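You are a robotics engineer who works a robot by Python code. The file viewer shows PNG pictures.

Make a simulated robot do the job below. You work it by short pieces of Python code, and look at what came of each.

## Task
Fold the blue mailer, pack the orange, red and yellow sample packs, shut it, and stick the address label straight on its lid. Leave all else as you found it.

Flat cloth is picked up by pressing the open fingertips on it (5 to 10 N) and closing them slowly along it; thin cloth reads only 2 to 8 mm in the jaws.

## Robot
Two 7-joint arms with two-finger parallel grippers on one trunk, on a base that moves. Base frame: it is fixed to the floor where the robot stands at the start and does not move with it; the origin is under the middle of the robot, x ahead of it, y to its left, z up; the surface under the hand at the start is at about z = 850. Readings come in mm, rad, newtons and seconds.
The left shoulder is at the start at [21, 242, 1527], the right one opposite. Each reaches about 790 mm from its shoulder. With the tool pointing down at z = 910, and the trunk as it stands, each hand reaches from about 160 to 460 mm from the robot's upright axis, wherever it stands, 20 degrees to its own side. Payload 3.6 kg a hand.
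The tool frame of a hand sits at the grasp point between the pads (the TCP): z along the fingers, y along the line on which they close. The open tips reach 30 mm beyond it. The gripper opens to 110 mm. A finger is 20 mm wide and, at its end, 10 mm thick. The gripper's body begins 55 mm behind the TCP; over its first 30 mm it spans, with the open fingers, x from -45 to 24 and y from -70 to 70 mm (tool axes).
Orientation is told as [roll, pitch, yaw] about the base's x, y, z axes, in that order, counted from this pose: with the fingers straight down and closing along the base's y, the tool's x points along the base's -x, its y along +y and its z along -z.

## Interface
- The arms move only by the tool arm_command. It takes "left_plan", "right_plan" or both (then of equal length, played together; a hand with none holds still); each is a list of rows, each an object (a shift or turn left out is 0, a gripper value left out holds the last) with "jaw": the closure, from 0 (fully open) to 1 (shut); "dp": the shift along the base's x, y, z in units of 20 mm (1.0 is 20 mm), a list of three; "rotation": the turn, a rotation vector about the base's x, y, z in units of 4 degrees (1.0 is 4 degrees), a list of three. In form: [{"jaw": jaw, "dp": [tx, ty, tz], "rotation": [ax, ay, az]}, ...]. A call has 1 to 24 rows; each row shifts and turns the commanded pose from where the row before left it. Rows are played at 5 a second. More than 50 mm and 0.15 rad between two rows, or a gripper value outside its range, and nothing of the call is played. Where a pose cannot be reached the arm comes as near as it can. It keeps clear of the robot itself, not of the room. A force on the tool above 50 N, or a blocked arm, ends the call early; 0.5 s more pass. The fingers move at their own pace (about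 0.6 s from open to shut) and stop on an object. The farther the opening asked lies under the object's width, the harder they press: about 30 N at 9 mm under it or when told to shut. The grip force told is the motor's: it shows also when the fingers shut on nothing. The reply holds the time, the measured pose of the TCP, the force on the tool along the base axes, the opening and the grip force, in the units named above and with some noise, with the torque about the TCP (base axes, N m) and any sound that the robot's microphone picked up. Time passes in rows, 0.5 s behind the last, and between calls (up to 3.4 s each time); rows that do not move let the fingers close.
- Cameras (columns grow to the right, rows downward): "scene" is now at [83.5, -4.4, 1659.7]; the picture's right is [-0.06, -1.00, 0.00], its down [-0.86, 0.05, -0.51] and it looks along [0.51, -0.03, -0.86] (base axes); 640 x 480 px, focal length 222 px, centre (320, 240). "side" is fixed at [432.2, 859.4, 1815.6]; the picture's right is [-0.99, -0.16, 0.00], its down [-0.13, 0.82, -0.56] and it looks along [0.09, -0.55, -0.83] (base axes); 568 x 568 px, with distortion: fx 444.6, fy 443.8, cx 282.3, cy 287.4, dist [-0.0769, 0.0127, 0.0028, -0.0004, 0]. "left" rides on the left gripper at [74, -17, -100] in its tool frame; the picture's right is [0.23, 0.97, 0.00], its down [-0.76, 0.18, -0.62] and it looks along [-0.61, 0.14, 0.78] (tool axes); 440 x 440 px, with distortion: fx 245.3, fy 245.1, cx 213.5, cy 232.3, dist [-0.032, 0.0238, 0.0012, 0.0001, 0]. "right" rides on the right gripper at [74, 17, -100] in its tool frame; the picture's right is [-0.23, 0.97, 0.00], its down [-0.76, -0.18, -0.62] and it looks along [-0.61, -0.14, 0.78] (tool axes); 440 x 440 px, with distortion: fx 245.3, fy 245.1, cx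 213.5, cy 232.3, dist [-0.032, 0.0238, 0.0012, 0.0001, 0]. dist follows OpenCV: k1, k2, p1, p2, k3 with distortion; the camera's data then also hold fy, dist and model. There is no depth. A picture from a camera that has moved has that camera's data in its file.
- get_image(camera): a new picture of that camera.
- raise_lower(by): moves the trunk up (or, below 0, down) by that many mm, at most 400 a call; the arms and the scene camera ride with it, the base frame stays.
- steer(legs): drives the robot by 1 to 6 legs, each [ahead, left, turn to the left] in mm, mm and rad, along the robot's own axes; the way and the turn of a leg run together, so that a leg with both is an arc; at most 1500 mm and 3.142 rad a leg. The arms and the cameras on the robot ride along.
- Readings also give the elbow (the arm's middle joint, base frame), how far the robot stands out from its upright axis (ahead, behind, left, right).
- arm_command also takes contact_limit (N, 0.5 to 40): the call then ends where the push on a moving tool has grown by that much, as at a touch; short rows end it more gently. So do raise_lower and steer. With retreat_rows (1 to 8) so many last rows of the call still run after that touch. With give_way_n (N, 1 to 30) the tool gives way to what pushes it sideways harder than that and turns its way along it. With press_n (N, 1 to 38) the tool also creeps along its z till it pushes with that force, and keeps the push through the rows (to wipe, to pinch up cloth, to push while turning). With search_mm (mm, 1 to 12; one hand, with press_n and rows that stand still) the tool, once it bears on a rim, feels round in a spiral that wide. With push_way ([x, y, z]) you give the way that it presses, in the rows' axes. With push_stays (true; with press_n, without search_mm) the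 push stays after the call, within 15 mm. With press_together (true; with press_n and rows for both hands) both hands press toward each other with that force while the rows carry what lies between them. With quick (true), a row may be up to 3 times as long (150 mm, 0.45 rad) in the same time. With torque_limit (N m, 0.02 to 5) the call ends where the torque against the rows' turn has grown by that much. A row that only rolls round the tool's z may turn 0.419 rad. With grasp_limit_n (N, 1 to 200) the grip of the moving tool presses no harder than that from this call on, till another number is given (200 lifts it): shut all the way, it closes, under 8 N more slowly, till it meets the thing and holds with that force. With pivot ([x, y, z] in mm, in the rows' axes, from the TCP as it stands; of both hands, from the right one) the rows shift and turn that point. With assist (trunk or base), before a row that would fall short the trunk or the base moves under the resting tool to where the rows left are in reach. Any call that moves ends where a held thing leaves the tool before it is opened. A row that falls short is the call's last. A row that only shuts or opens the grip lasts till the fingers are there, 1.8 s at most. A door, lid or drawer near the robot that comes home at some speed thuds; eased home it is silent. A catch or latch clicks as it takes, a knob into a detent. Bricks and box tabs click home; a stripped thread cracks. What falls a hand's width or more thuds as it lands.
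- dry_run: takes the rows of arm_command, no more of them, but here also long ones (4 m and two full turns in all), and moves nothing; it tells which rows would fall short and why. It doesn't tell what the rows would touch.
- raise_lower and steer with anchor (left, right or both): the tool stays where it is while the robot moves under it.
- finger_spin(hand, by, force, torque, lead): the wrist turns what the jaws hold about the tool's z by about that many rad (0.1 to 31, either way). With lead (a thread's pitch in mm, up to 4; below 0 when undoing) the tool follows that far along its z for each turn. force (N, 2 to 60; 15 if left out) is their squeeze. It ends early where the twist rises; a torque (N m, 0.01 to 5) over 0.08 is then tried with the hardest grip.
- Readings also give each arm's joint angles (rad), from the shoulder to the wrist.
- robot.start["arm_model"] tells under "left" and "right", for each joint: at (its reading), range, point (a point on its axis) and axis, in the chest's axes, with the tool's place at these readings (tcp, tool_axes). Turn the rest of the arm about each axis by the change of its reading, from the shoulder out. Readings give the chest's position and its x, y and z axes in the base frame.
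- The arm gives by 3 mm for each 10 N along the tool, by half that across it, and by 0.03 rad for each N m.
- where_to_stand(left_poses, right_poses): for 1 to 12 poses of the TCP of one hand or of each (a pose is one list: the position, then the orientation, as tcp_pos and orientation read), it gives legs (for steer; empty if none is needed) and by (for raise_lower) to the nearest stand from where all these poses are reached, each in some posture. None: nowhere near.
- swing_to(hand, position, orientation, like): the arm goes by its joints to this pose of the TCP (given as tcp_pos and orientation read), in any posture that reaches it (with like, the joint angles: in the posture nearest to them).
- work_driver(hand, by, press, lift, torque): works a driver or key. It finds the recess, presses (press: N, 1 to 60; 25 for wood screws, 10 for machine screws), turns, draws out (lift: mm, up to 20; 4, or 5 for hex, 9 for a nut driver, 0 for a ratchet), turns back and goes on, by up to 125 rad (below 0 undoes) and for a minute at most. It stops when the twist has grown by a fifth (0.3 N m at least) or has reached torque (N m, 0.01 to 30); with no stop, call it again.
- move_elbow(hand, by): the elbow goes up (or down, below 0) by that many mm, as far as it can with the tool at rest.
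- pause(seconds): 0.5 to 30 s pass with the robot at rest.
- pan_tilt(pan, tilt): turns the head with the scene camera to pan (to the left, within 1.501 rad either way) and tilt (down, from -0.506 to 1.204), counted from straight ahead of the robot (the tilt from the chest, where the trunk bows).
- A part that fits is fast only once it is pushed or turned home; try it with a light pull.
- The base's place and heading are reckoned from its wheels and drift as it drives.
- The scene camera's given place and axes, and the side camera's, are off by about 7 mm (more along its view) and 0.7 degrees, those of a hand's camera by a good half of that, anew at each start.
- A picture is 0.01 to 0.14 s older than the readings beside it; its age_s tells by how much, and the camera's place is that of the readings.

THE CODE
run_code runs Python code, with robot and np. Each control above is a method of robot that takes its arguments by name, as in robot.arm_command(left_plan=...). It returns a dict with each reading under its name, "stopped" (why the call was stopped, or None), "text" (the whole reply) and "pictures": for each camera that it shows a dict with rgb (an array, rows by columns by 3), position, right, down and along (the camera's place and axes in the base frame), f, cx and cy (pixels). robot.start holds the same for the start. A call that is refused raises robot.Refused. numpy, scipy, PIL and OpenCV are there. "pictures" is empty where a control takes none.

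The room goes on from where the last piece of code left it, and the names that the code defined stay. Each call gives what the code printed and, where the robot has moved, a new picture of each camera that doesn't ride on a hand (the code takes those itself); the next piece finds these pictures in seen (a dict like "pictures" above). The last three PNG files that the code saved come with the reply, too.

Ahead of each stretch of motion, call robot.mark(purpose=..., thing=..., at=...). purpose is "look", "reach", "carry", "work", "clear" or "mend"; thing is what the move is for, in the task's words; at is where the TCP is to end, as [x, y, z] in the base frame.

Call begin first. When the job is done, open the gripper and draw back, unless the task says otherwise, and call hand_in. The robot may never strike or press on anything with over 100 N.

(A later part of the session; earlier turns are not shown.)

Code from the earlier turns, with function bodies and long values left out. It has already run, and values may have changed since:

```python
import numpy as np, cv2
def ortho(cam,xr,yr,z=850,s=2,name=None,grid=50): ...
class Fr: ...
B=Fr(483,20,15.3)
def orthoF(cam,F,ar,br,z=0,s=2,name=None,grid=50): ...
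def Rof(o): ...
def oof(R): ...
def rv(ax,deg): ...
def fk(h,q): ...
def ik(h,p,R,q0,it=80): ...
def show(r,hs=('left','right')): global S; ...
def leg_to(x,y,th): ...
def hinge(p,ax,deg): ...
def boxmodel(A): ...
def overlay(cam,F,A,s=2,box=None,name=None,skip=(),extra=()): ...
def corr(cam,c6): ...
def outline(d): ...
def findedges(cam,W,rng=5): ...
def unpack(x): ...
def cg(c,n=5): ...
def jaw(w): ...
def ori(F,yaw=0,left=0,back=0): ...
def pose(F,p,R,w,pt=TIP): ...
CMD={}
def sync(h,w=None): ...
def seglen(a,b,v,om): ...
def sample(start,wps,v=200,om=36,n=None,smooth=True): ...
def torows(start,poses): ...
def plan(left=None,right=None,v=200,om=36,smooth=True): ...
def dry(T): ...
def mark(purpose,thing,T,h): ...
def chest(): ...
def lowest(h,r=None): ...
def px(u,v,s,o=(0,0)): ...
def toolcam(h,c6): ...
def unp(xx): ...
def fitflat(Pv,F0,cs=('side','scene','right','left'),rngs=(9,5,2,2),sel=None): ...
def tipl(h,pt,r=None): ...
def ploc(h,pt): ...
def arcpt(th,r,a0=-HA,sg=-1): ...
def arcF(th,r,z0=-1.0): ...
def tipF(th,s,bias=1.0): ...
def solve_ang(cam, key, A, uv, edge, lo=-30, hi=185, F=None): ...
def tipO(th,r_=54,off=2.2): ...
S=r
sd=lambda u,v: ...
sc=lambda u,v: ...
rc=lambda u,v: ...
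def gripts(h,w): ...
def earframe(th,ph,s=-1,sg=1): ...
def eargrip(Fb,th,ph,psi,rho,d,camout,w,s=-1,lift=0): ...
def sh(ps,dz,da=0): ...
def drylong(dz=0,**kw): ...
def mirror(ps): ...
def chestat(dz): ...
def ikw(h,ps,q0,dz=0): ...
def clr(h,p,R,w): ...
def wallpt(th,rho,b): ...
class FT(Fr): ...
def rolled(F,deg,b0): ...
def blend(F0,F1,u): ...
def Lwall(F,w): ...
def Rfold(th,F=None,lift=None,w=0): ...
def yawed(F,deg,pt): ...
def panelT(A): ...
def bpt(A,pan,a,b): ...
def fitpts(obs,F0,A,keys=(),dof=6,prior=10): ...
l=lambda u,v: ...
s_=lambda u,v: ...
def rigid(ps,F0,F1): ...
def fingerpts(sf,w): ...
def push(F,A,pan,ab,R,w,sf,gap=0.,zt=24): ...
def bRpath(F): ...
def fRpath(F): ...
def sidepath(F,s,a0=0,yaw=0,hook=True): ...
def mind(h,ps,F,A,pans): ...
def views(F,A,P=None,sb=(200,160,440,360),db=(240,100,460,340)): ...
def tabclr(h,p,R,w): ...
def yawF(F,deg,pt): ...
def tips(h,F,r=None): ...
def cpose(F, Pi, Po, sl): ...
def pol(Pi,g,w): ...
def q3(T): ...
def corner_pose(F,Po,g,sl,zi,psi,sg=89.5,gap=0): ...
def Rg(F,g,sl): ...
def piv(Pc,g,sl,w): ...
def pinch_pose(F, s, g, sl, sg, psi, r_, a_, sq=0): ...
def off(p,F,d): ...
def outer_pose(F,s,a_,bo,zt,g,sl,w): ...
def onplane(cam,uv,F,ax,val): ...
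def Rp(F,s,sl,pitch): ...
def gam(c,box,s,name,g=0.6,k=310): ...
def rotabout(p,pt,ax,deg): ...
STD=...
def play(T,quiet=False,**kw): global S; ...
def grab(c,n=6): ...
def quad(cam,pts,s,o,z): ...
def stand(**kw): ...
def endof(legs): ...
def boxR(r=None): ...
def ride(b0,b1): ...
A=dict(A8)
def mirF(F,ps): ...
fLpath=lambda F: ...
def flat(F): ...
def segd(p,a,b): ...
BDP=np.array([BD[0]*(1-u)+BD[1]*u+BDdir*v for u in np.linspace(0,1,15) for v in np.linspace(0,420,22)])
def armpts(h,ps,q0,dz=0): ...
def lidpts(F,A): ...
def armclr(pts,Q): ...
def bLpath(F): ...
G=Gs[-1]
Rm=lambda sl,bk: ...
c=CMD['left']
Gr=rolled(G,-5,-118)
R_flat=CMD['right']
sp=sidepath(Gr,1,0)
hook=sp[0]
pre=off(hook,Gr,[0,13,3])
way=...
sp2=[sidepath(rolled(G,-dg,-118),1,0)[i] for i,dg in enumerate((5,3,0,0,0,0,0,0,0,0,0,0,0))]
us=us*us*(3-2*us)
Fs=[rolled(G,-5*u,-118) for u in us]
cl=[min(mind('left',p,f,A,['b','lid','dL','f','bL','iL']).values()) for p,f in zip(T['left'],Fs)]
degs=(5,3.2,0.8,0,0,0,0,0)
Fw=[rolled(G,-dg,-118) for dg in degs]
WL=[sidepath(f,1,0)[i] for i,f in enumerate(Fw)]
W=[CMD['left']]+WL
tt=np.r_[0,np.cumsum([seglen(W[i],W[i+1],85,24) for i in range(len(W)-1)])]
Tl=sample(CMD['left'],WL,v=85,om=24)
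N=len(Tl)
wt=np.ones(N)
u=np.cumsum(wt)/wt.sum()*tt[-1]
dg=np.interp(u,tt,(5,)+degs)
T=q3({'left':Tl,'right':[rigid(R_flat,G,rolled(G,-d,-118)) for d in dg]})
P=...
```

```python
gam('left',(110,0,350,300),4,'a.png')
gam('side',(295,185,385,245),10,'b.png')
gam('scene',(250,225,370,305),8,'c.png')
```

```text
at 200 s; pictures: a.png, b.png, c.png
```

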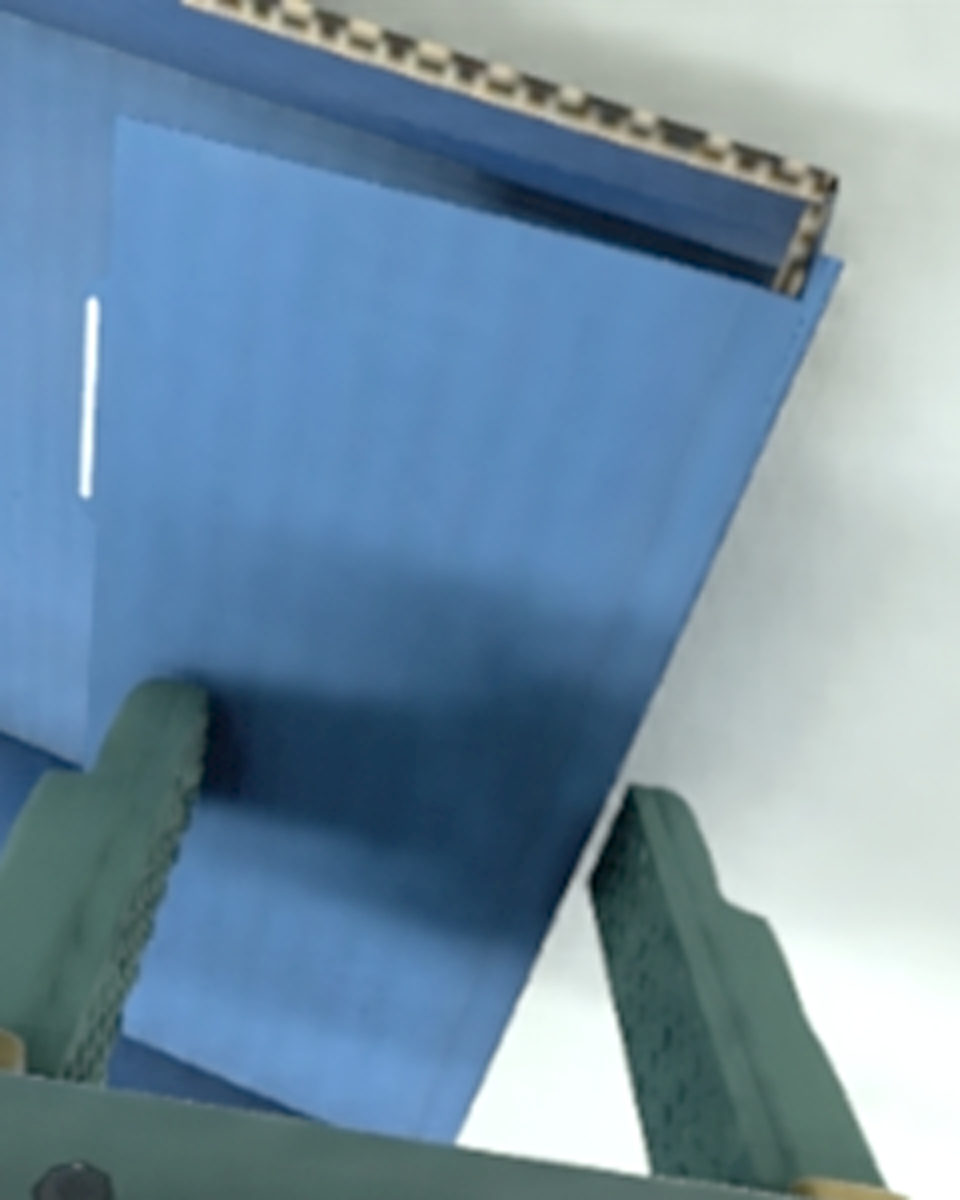

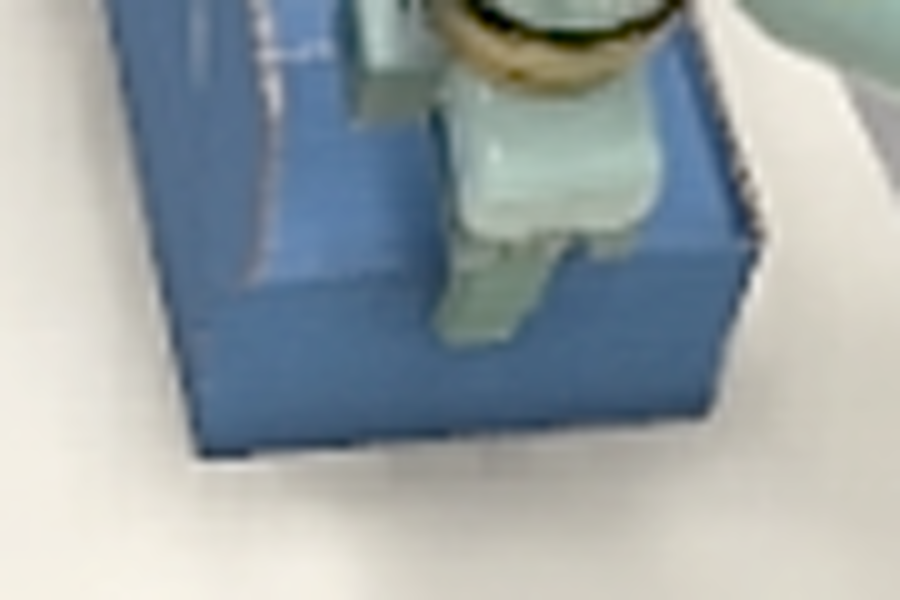

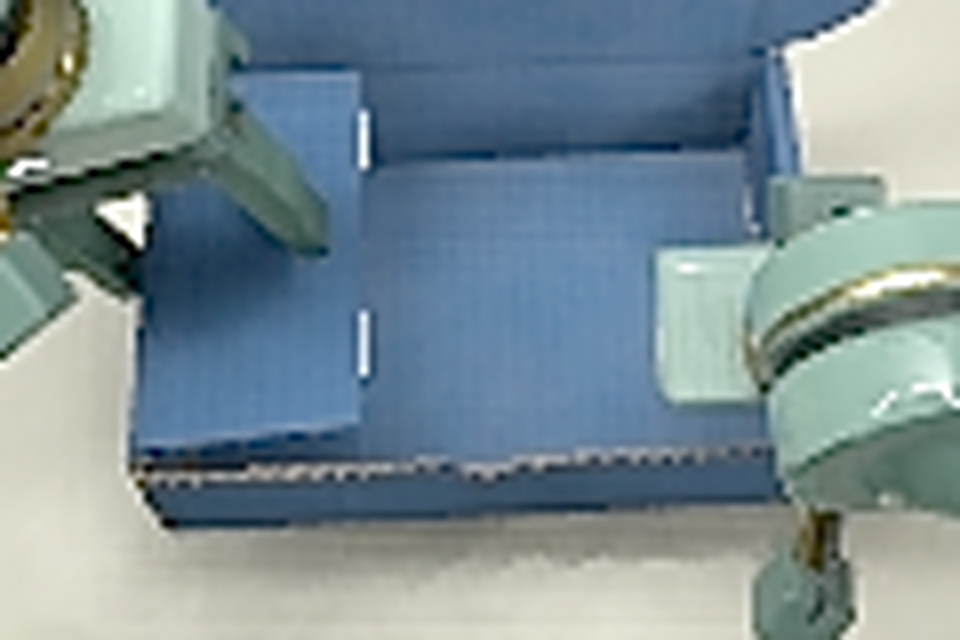

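```python
L=P['left'];o=(110,0)
for nm,uv,z in (('front outer corner',(838,180),71.5),('front inner corner',(806,200),71.5),('front outer far',(270,0),71.5),('outer wall corner',(843,260),75),('inner wall notch',(800,298),77),('inner free corner',(116,116),78),('tab a',(92,296),78),('tab b',(85,498),78),('outer edge back',(455,1143),75),('floor/front line',(0,14),2.3),('floor/front line2',(400,140),2.3)):
    print(nm,onplane(L,px(*uv,4,o),G,2,z))
Sd=P['side'];o=(295,185)
obs=[(Sd,('oL',74.5,115.5),px(197,460,10,o)),(Sd,('oL',-74.5,115.5),px(712,417,10,o)),(Sd,('f',-145,113),px(762,238,10,o))]
o=(250,225);Sc=P['scene']
obs+=[(Sc,('f',-145,113),px(132,476,8,o)),(Sc,('iL',68.5,262.3),px(360,72,8,o)),(Sc,('iL',-68.5,262.3),px(358,420,8,o)),(Sc,('f',-135,0),px(487,477,8,o))]
o=(110,0)
obs+=[(L,('f',-145,113),px(822,190,4,o)),(L,('oL',-74.5,188),px(835,262,4,o)),(L,('iL',-68.5,262.3),px(116,116,4,o)),(L,('iL',-71,193),px(790,296,4,o))]
Fx,Ax=fitpts(obs,G,A,keys=('f','oL','iL'),dof=3);print(np.round(G.l(Fx.o),1))
```

```text
front outer corner [-81.  115.2  71.5]
front inner corner [-78.9 113.   71.5]
front outer far [-81.9  53.7  71.5]
outer wall corner [-75.3 118.6  75. ]
inner wall notch [-71.5 116.2  77. ]
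inner free corner [-68.8  40.2  78. ]
tab a [-51.1  37.8  78. ]
tab b [-27.2  37.7  78. ]
outer edge back [ 62.6 116.6  75. ]
floor/front line [-74.3 -34.1   2.3]
floor/front line2 [-74.3  43.6   2.3]
fit [-1.1  0.7 -0.3] {'f': 85.9, 'oL': 88.8, 'iL': 83.5} res [-0.5 -0.3 -0.7 -0.3 -0.3 -0.2  0.6  0.5 -2.1 -1.5 -2.  -0.  -0.1 -1.   0.1  0.   0.3  0.3  0.4 -0.3 -1.  -0.4]
[-1.1  0.7  0. ]
at 200 s; pictures: none, as the robot has not moved
```

```python
print(STD)
A.update(f=86)
def rollpose(F,s,sl,pitch,sg,psi,r_,a_,sq=0):
    n='L' if s>0 else 'R';sf=-s;R=F.R.T@Rp(F,s,sl,pitch);Ts=panelT({'o'+n:sg,'i'+n:psi})
    c=(Ts['i'+n]@[a_,s*(193+r_),-0.8,1])[:3];To=Ts['o'+n];poly=boxmodel({})['o'+n][:,:2].astype(np.float32)
    for w in np.arange(110,3,-0.25):
        p=c-R@[8 if pitch>0 else 0,sf*w/2,30];L=(fingerpts(-sf,w)@R.T+p-To[:3,3])@To[:3,:3]
        ins=np.array([cv2.pointPolygonTest(poly,(float(q[0]),float(q[1])),True)>-1.5 for q in L])
        if ins.any() and L[ins,2].max()>0: return (F.w(p),F.R@R,float(w-sq))
WL=[rollpose(G,1,sl,pt,90,psi,r_,a_) for sl,pt,psi,r_,a_ in ((17,3,102,52,4),(13,7,118,53,9),(9,11,134,55,16),(4,15,149,57,22),(0,18,162,59,26))]
for p in WL: print(np.round(G.l(p[0]),1),p[2],np.round(G.l(p[0]+p[1]@[0,p[2]/2,30]),1),np.round(G.l(p[0]+p[1]@[0,-p[2]/2,30]),1),mind('left',p,G,A,['b','lid','dL','f']))
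T=q3(plan(left=WL,v=26,om=14));print([round(t[2],1) for t in T['left']]);dry(T)
```

```text
('left_', 'right_', 'clock', 'trunk travel', 'stands out', 'chest axes', 'head pan', 'robot x', 'chest pos', 'right joints allow', 'left joints allow', 'stops so far')
[10.4 97.3 88.3] 58.75 [ 12.  116.7  51. ] [12.  60.5 68.2] {'b': 50.9, 'lid': 20.4, 'dL': 20.5, 'f': 78.7}
[13.3 97.  76.8] 54.5 [ 16.9 116.8  41.7] [16.9 63.7 53.9] {'b': 46.1, 'lid': 22.8, 'dL': 22.8, 'f': 81.6}
[18.1 98.1 65.6] 47.0 [ 23.9 116.7  32.9] [23.9 70.3 40.2] {'b': 39.4, 'lid': 23.3, 'dL': 23.4, 'f': 66.6}
[ 22.  100.3  56.7] 37.0 [ 29.7 116.8  26.5] [29.7 79.8 29.1] {'b': 33.7, 'lid': 25.0, 'dL': 25.0, 'f': 51.2}
[ 24.3 103.5  49.9] 26.0 [ 33.6 116.5  21.3] [33.6 90.5 21.3] {'b': 30.1, 'lid': 26.9, 'dL': 26.9, 'f': 39.4}
[np.float64(61.5), np.float64(61.5), np.float64(61.5), np.float64(57.4), np.float64(57.4), np.float64(53.4), np.float64(53.4), np.float64(47.5), np.float64(43.5), np.float64(39.4), np.float64(34.7), np.float64(26.0), np.float64(26.0)]
13 rows: every row is in reach
at 200 s; pictures: scene, side
```

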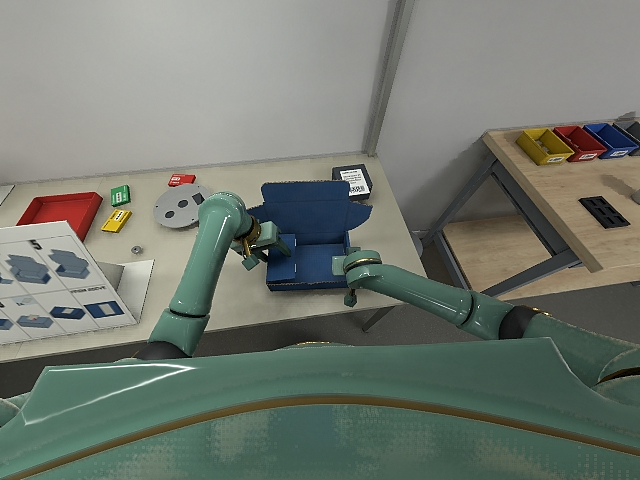

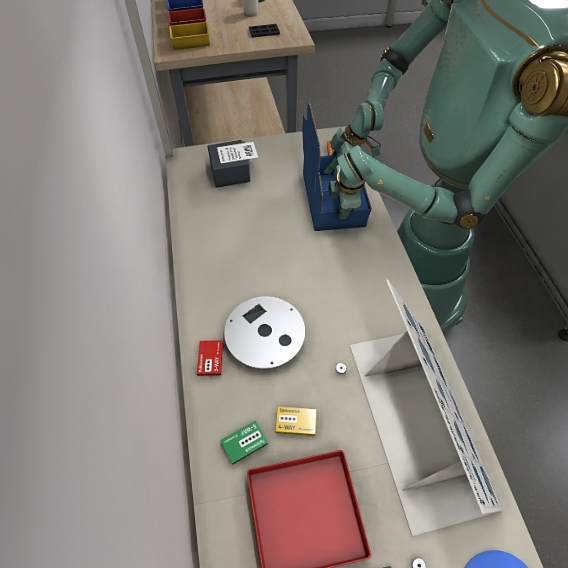

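```python
KEYS=set(S.keys());print(KEYS)
mark('work','blue mailer: roll the left wall over the ears',T,'left');r=play(T,contact_limit=15)
print(set(r.keys())-KEYS);print(tips('left',G))
P={c:cg(c) for c in ('scene','side','left','right')}
A.update(iL=162);views(G,A,sb=(200,140,460,360),db=(240,100,480,340))
gam('scene',(250,225,370,305),8,'b.png')
```

```text
{'stops so far', 'stands out', 'pictures', "left joints allow a turn about the tool's z of", 'trunk travel left (down, up)', 'chest position', 'left_joint angles', 'chest axes', 'right_finger_force', 'head pan, tilt', 'left_opening', 'right_orientation', 'left_elbow', 'right_elbow', "right joints allow a turn about the tool's z of", 'right_joint angles', 'right_tcp_pos', 'left_finger_force', 'left_moment', 'right_moment', 'left_orientation', 'left_tcp_pos', 'clock', 'text', 'right_opening', 'stopped', 'right_contact_force', 'left_contact_force', 'robot x, y, heading'}
t 203.0 stopped None
left B [-54.1 -21.   52.2] rpy [ -0.3 -17.9   0.3] F [-1.1  1.6  5.7] M [-0.19 -0.01 -0.03] open 26.7 3.9 elb [-349.  138.  196.] q [ 0.22  0.12 -0.58  1.73  0.63 -1.87  1.19]
right B [ -89.1 -235.3   41.1] rpy [ -0.2 -30.3  -0.8] F [ 2.7 -3.5 -1. ] M [-0.1   0.14 -0.54] open 9.2 30.3 elb [-325. -487.  229.] q [ 0.37  0.47 -1.11  1.87  0.5  -1.64  1.67]
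  > left joints allow a turn about the tool's z of: [5.236, -0.698]
  > stops so far: 2, the hardest at 51 N
  left meas-cmd [ 0.2 -2.   1.8] [-0.3  0.1 -0.4]
set()
{'+tip': [33.9, 114.7, 23.1], '-tip': [33.7, 88.0, 23.2], '+mid': [24.7, 114.9, 51.6], '-mid': [24.5, 88.2, 51.8]}
at 203 s; pictures: scene, side, c.png, b.png
```

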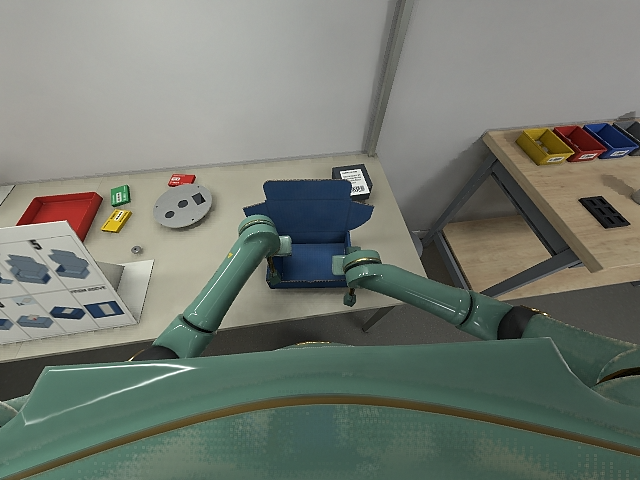

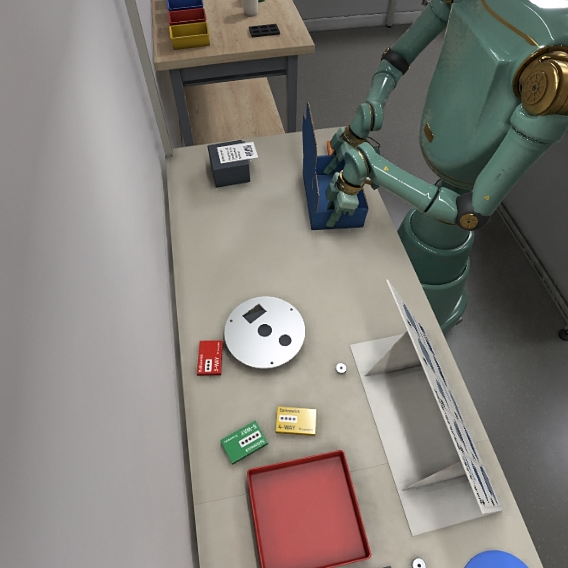

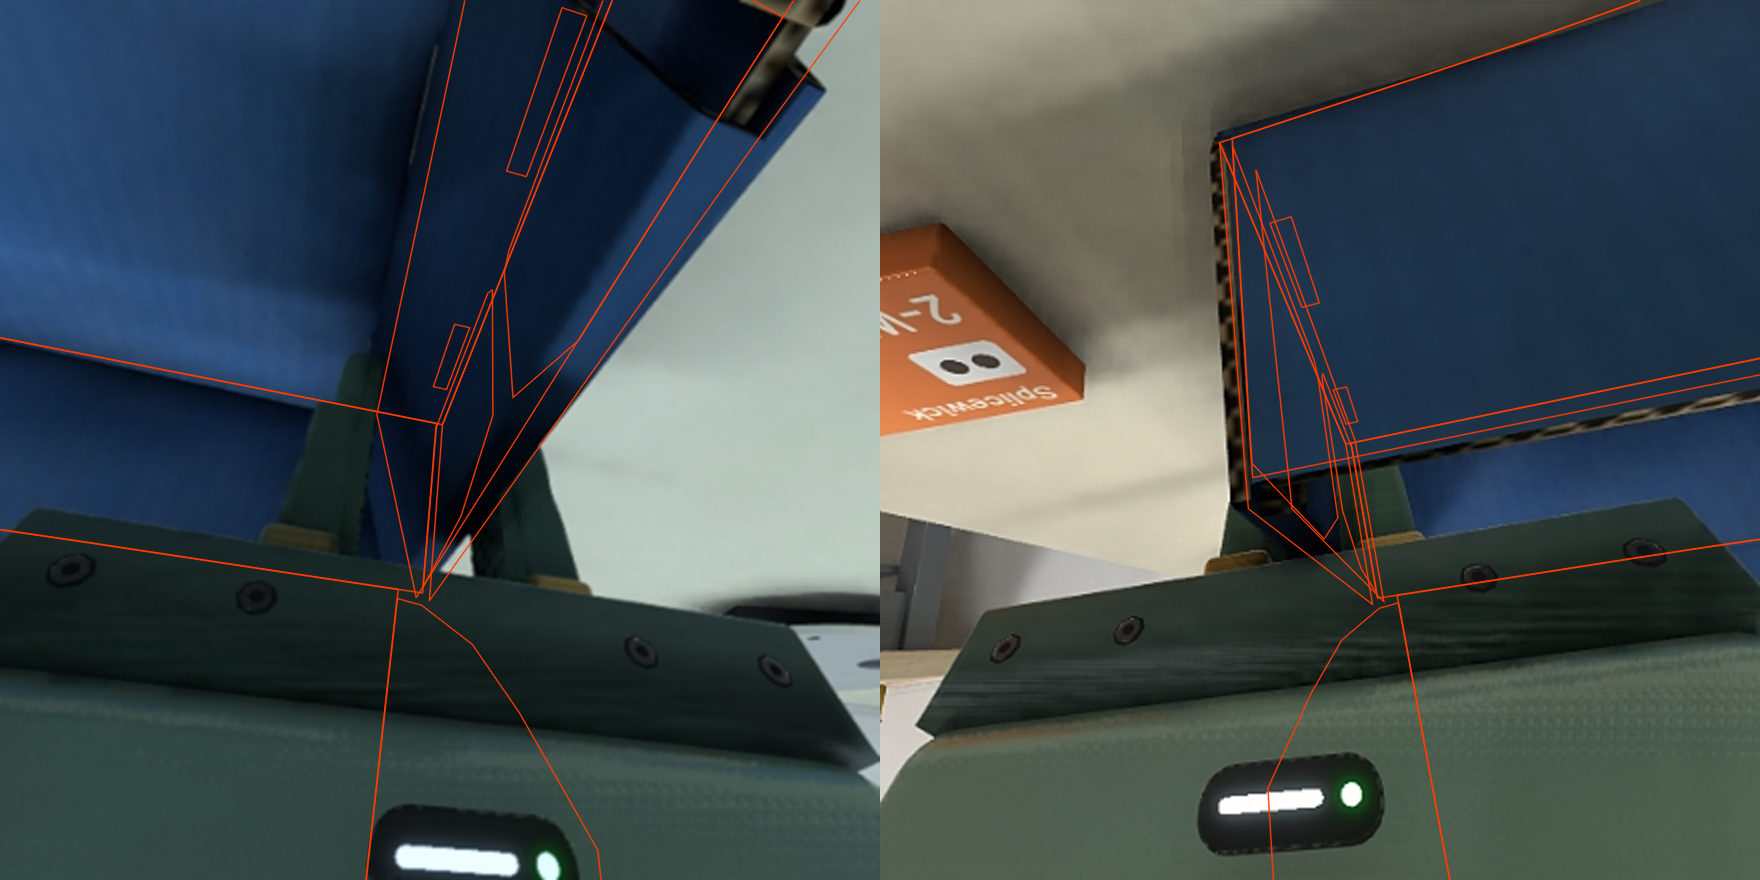

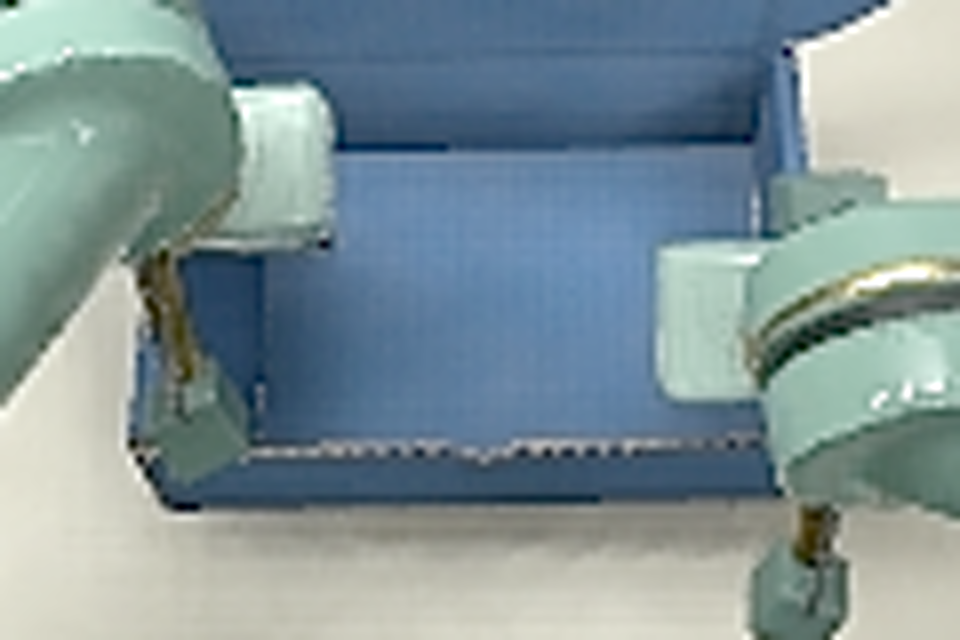

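```python
gam('left',(160,0,440,300),4,'a.png')
gam('side',(295,185,385,245),10,'b.png')
gam('right',(130,40,310,300),4,'c.png')
```

```text
at 203 s; pictures: a.png, b.png, c.png
```

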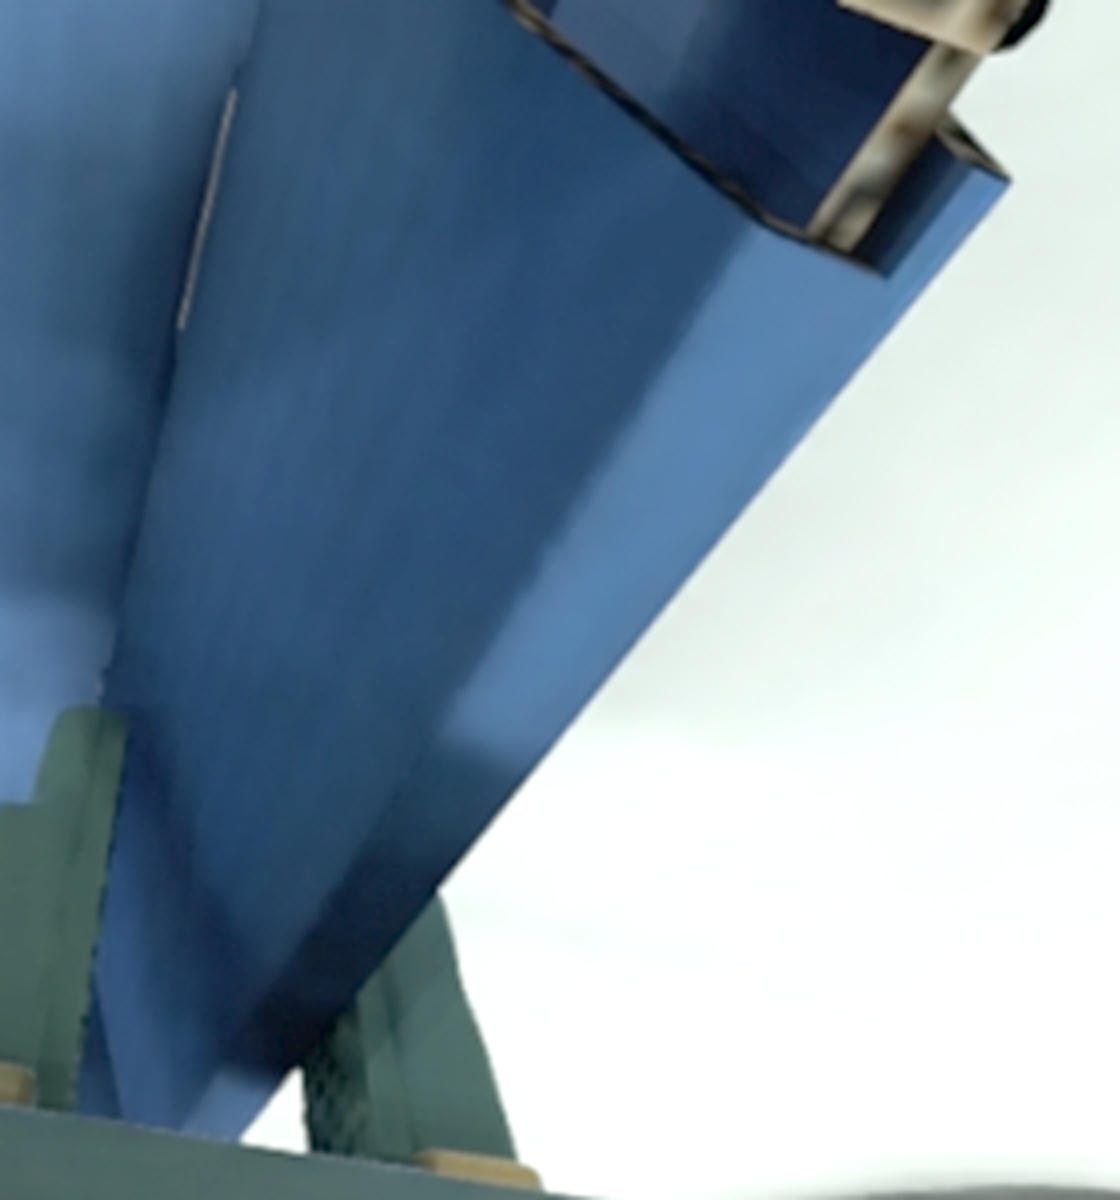

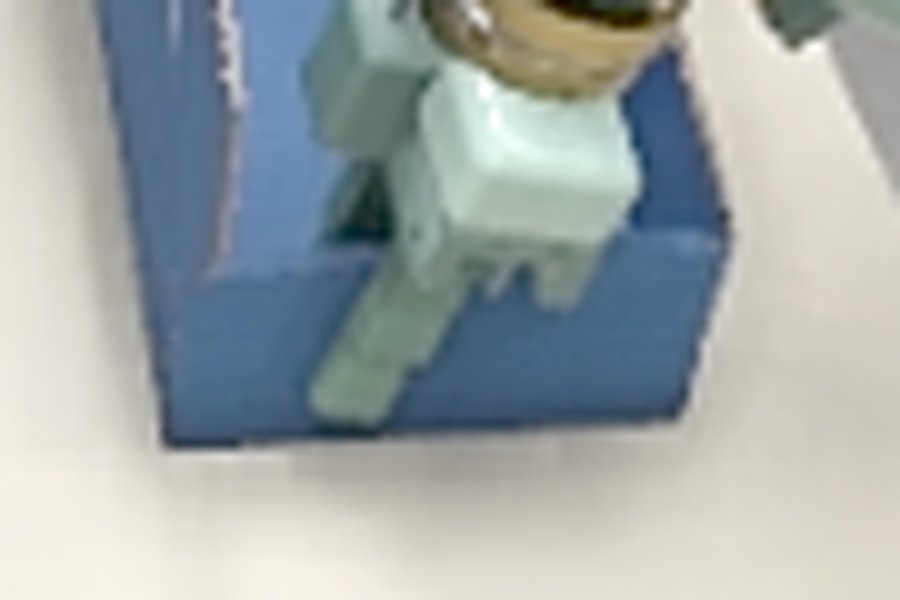

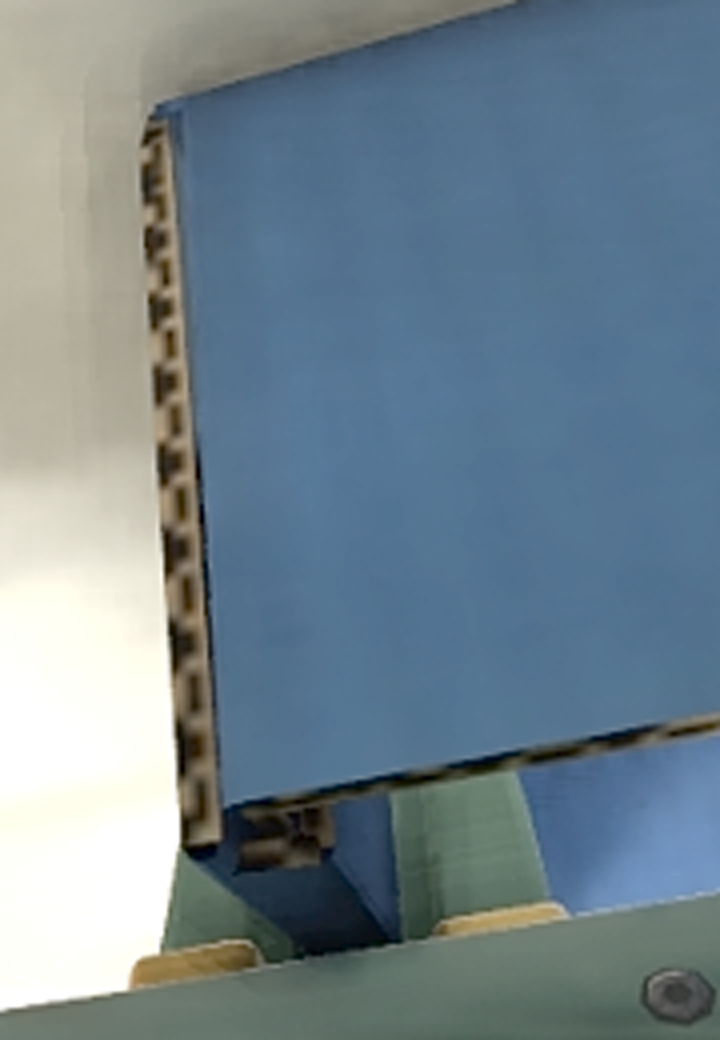

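```python
L=P['left'];Sd=P['side'];Sc=P['scene'];Rc_=P['right'];o=(295,185)
obs=[(Sd,('oL',74.5,115.5),px(167,448,10,o)),(Sd,('oL',-74.5,115.5),px(683,418,10,o)),(Sd,('f',-145,113),px(731,228,10,o))]
o=(250,225);obs+=[(Sc,('f',-145,113),px(130,448,8,o)),(Sc,('f',-135,0),px(483,462,8,o))]
o=(130,40);obs+=[(Rc_,('oR',-74.5,-115.5),px(160,112,4,o))]
o=(160,0);obs+=[(L,('f',-145,113),px(990,15,4,o)),(L,('oL',-74.5,188),px(975,165,4,o))]
G2,Ax=fitpts(obs,G,A,keys=('f','oL'),dof=3);print(np.round(G.l(G2.o),1))
print(tips('left',G2))
for nm,uv,ax,val in (('outer top corner',(1010,180),0,-74.5),('spine outer notch',(888,276),0,-71),('spine inner',(752,225),0,-71),('tab front end',(232,90),0,-51),('tab back end',(183,328),0,-27),('ear top',(845,252),0,-71)):
    print(nm,onplane(L,px(*uv,4,o),G2,ax,val))
for nm,uv in (('tab front end',(232,90)),('tab back end',(183,328))): print(nm,onplane(L,px(*uv,4,o),G2,2,3.0))
```

```text
fit [ 2.5 -1.8 -1.9] {'f': 87.2, 'oL': 90.1} res [-0.1 -0.1 -0.2 -0.3 -0.2  0.9  1.1  0.9  0.3 -1.   0.2 -0.1 -0.  -0.   0.  -0. ]
[ 2.5 -1.8  0. ]
{'+tip': [27.4, 117.5, 23.1], '-tip': [28.1, 90.8, 23.2], '+mid': [18.2, 117.4, 51.6], '-mid': [18.9, 90.7, 51.8]}
outer top corner [-74.5 116.9  74. ]
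spine outer notch [-71.  113.6  76.4]
spine inner [-71.  107.1  76.1]
tab front end [-51.   85.4   9.6]
tab back end [-27.   85.7   4.5]
ear top [-71.  111.9  75.3]
tab front end [-49.2  85.4   3. ]
tab back end [-26.3  85.7   3. ]
at 203 s; pictures: none, as the robot has not moved
```

```python
def opose(F,s,a_,bo,zt,sl,pitch,w,wc=None):
    R=Rp(F,s,sl,pitch);return (F.w([a_,s*bo,zt])-R@[0,s*w/2,30],R,w if wc is None else wc)
bias=B.R@np.array([0,1.0,0])
WL=[opose(G2,1,26,117.3,20.5,sl,18,w,wc) for sl,w,wc in ((2,25.5,21),(4.5,23.5,15),(7,21,10),(9,18.5,4),(9,18.5,0))]
WL=[(p+bias,R,w) for p,R,w in WL]
print([np.round(G2.l(p[0]),1).tolist() for p in [CMD['left']]+WL])
T={'left':WL}
mark('work','blue mailer: press the left inner wall against the ears',T,'left');r=play(T,contact_limit=28,grasp_limit_n=200)
print(set(r.keys())-KEYS);print(tips('left',G2))
P={c:cg(c) for c in ('scene','side','left','right')}
gam('left',(160,0,440,300),4,'a.png');gam('side',(295,185,385,245),10,'b.png');gam('scene',(250,225,370,305),8,'c.png')
```

```text
[[18.2, 106.0, 49.9], [16.7, 106.6, 49.5], [16.7, 108.8, 49.9], [16.7, 111.4, 50.1], [16.7, 113.6, 50.1], [16.7, 113.6, 50.1]]
t 204.7 stopped None
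left B [-54.7 -10.8  52.8] rpy [ -8.3 -17.7   1.3] F [1.1 0.8 7.3] M [ 0.5  -0.1   0.01] open 14.9 27.7 elb [-361.  160.  193.] q [ 0.19  0.19 -0.52  1.77  0.74 -1.75  1.1 ]
right B [ -89.2 -236.6   40.8] rpy [ -0.5 -30.3  -0.6] F [ 0.8 -2.6  0.8] M [-0.28 -0.12 -0.52] open 9.2 30.1 elb [-326. -486.  224.] q [ 0.37  0.47 -1.11  1.87  0.51 -1.65  1.66]
  > left joints allow a turn about the tool's z of: [5.411, -0.873]
  > stops so far: 2, the hardest at 51 N
  left meas-cmd [1.1 0.6 2.2] [1.1 0.1 0. ]
set()
{'+tip': [27.0, 117.8, 23.0], '-tip': [27.0, 103.0, 25.0], '+mid': [17.8, 121.7, 51.3], '-mid': [17.8, 106.9, 53.3]}
at 205 s; pictures: scene, side, a.png, b.png, c.png
```

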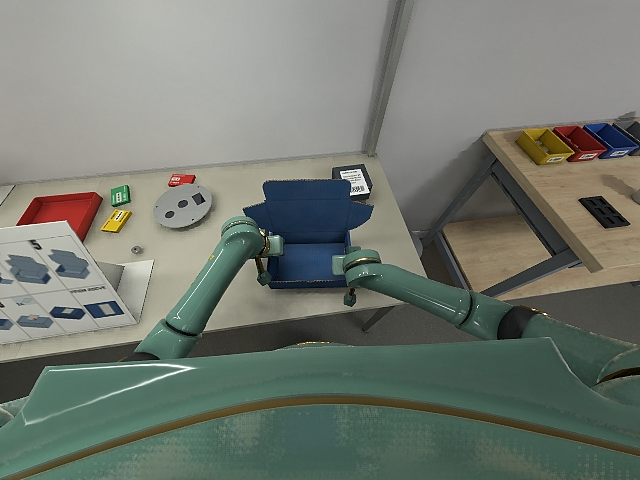

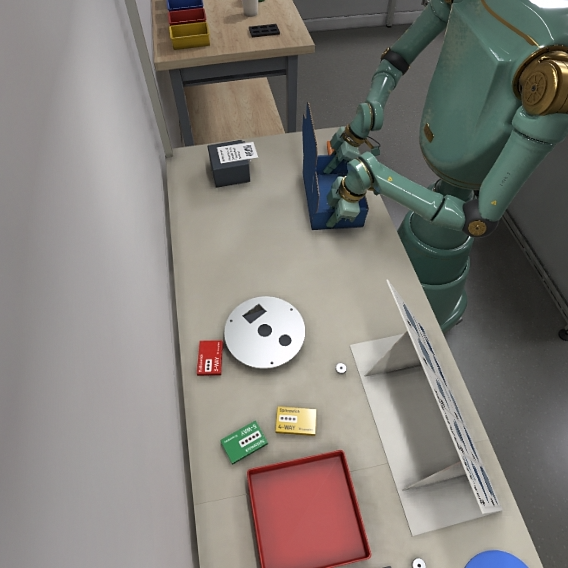

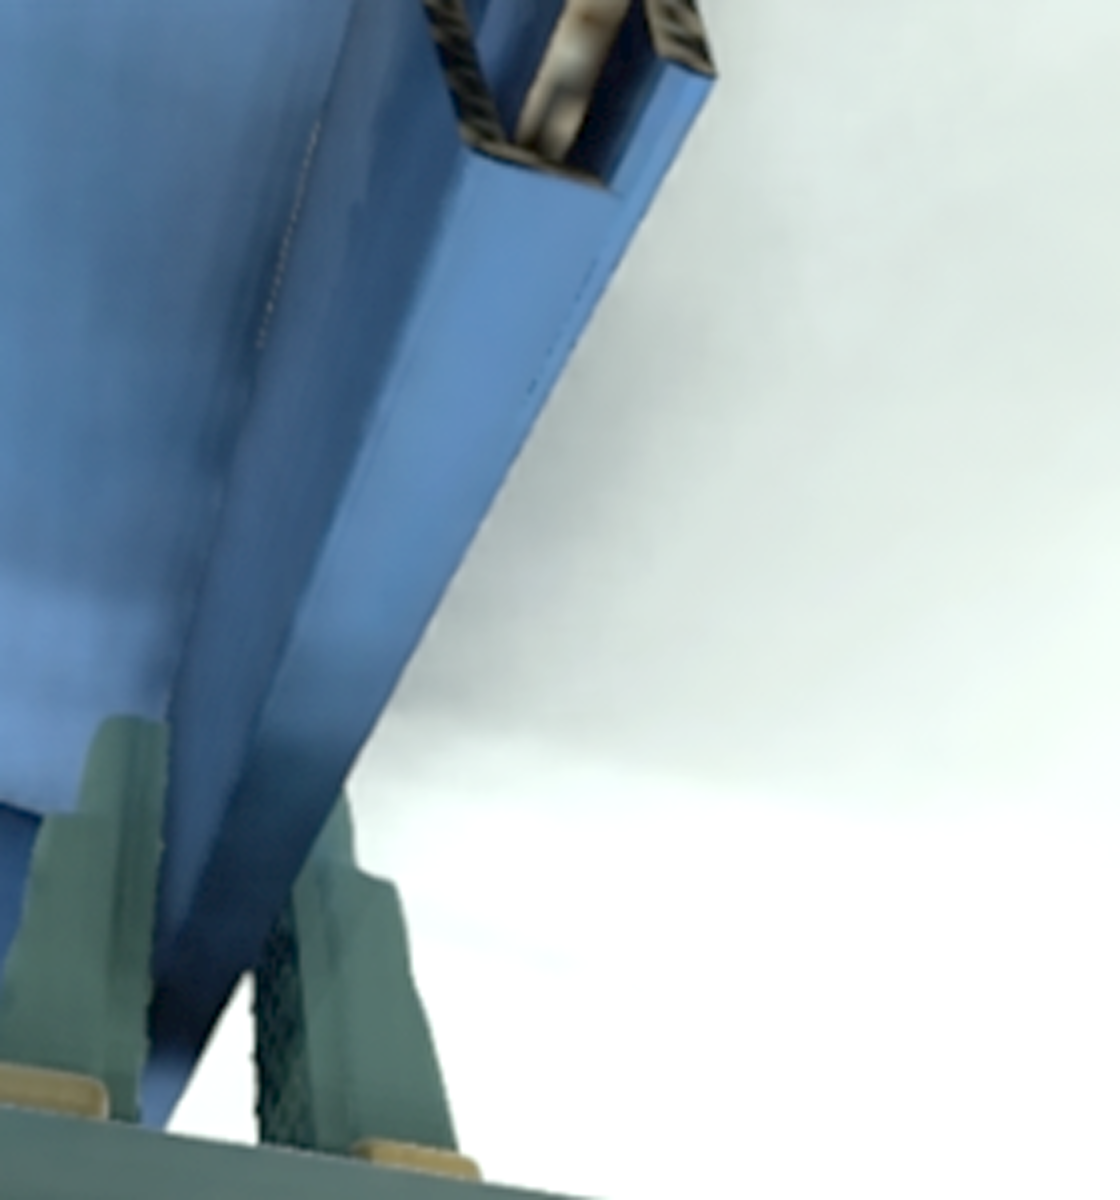

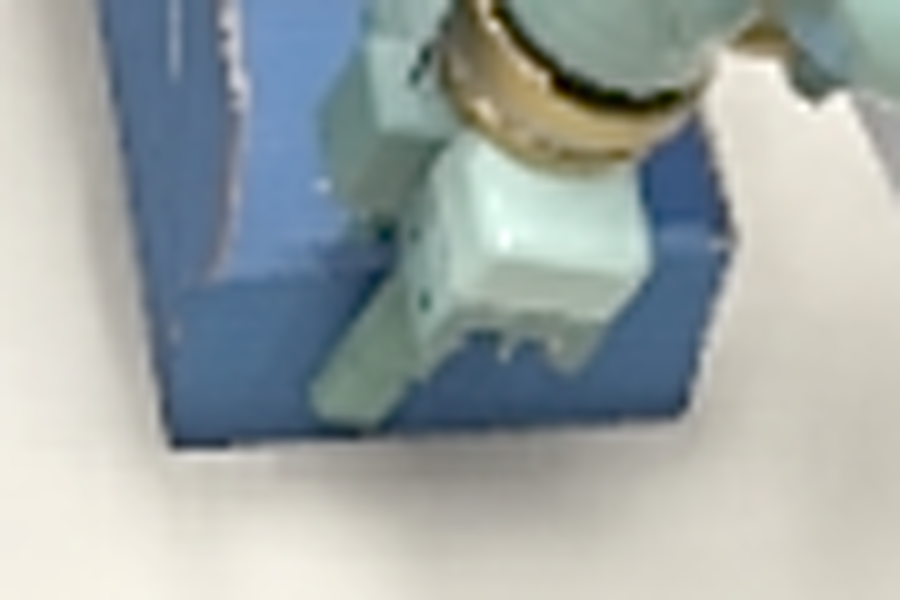

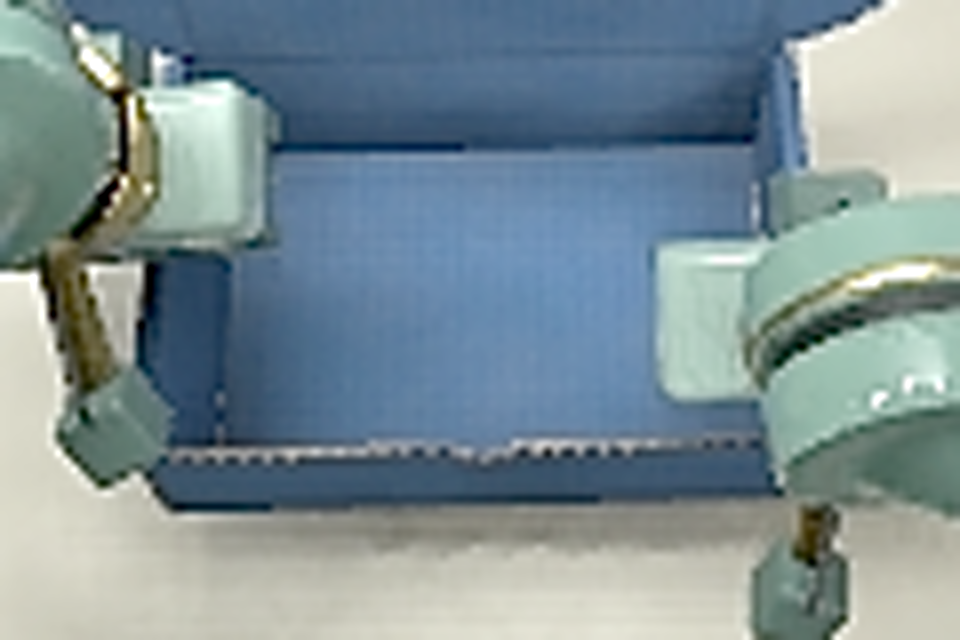

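```python
WL=[opose(G2,1,26,117.2,20.5,sl,18,w,0) for sl,w in ((7.5,14.5),(5,12.8),(2.5,10.8),(0,9.2),(-1,9.1))]
WL=[(p+B.R@[0,0.3,0],R,w) for p,R,w in WL]
print([np.round(G2.l(p[0]),1).tolist() for p in [CMD['left']]+WL])
T={'left':WL}
mark('work','blue mailer: press the left inner wall against the ears',T,'left');r=play(T,contact_limit=28)
print(set(r.keys())-KEYS);print(tips('left',G2))
P={c:cg(c) for c in ('scene','side','left','right')}
gam('left',(160,0,440,300),4,'a.png');gam('side',(295,185,385,245),10,'b.png');gam('scene',(250,225,370,305),8,'c.png')
```

```text
[[16.7, 113.6, 50.1], [16.7, 114.0, 49.7], [16.7, 113.6, 49.5], [16.7, 113.3, 49.2], [16.7, 112.9, 49.0], [16.7, 112.5, 48.9]]
t 206.3 stopped None
left B [-55.6 -11.2  52.9] rpy [  0.4 -18.3  -1.7] F [-3.4  4.8  8.7] M [-0.27 -0.18 -0.06] open 8.8 30.0 elb [-354.  147.  194.] q [ 0.21  0.15 -0.57  1.74  0.63 -1.86  1.15]
right B [ -89.8 -235.3   41.5] rpy [ -0.2 -30.4  -0.7] F [ 1.9 -3.8 -1.4] M [-0.09  0.02 -0.45] open 9.2 30.3 elb [-324. -487.  226.] q [ 0.37  0.48 -1.11  1.87  0.5  -1.64  1.66]
  > left joints allow a turn about the tool's z of: [5.236, -0.698]
  > stops so far: 2, the hardest at 51 N
  left meas-cmd [0.1 1.3 3.5] [-0.6 -0.3 -0.2]
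set()
{'+tip': [26.3, 118.3, 23.9], '-tip': [26.2, 109.5, 23.9], '+mid': [16.9, 118.2, 52.4], '-mid': [16.8, 109.4, 52.4]}
at 206 s; pictures: scene, side, a.png, b.png, c.png
```

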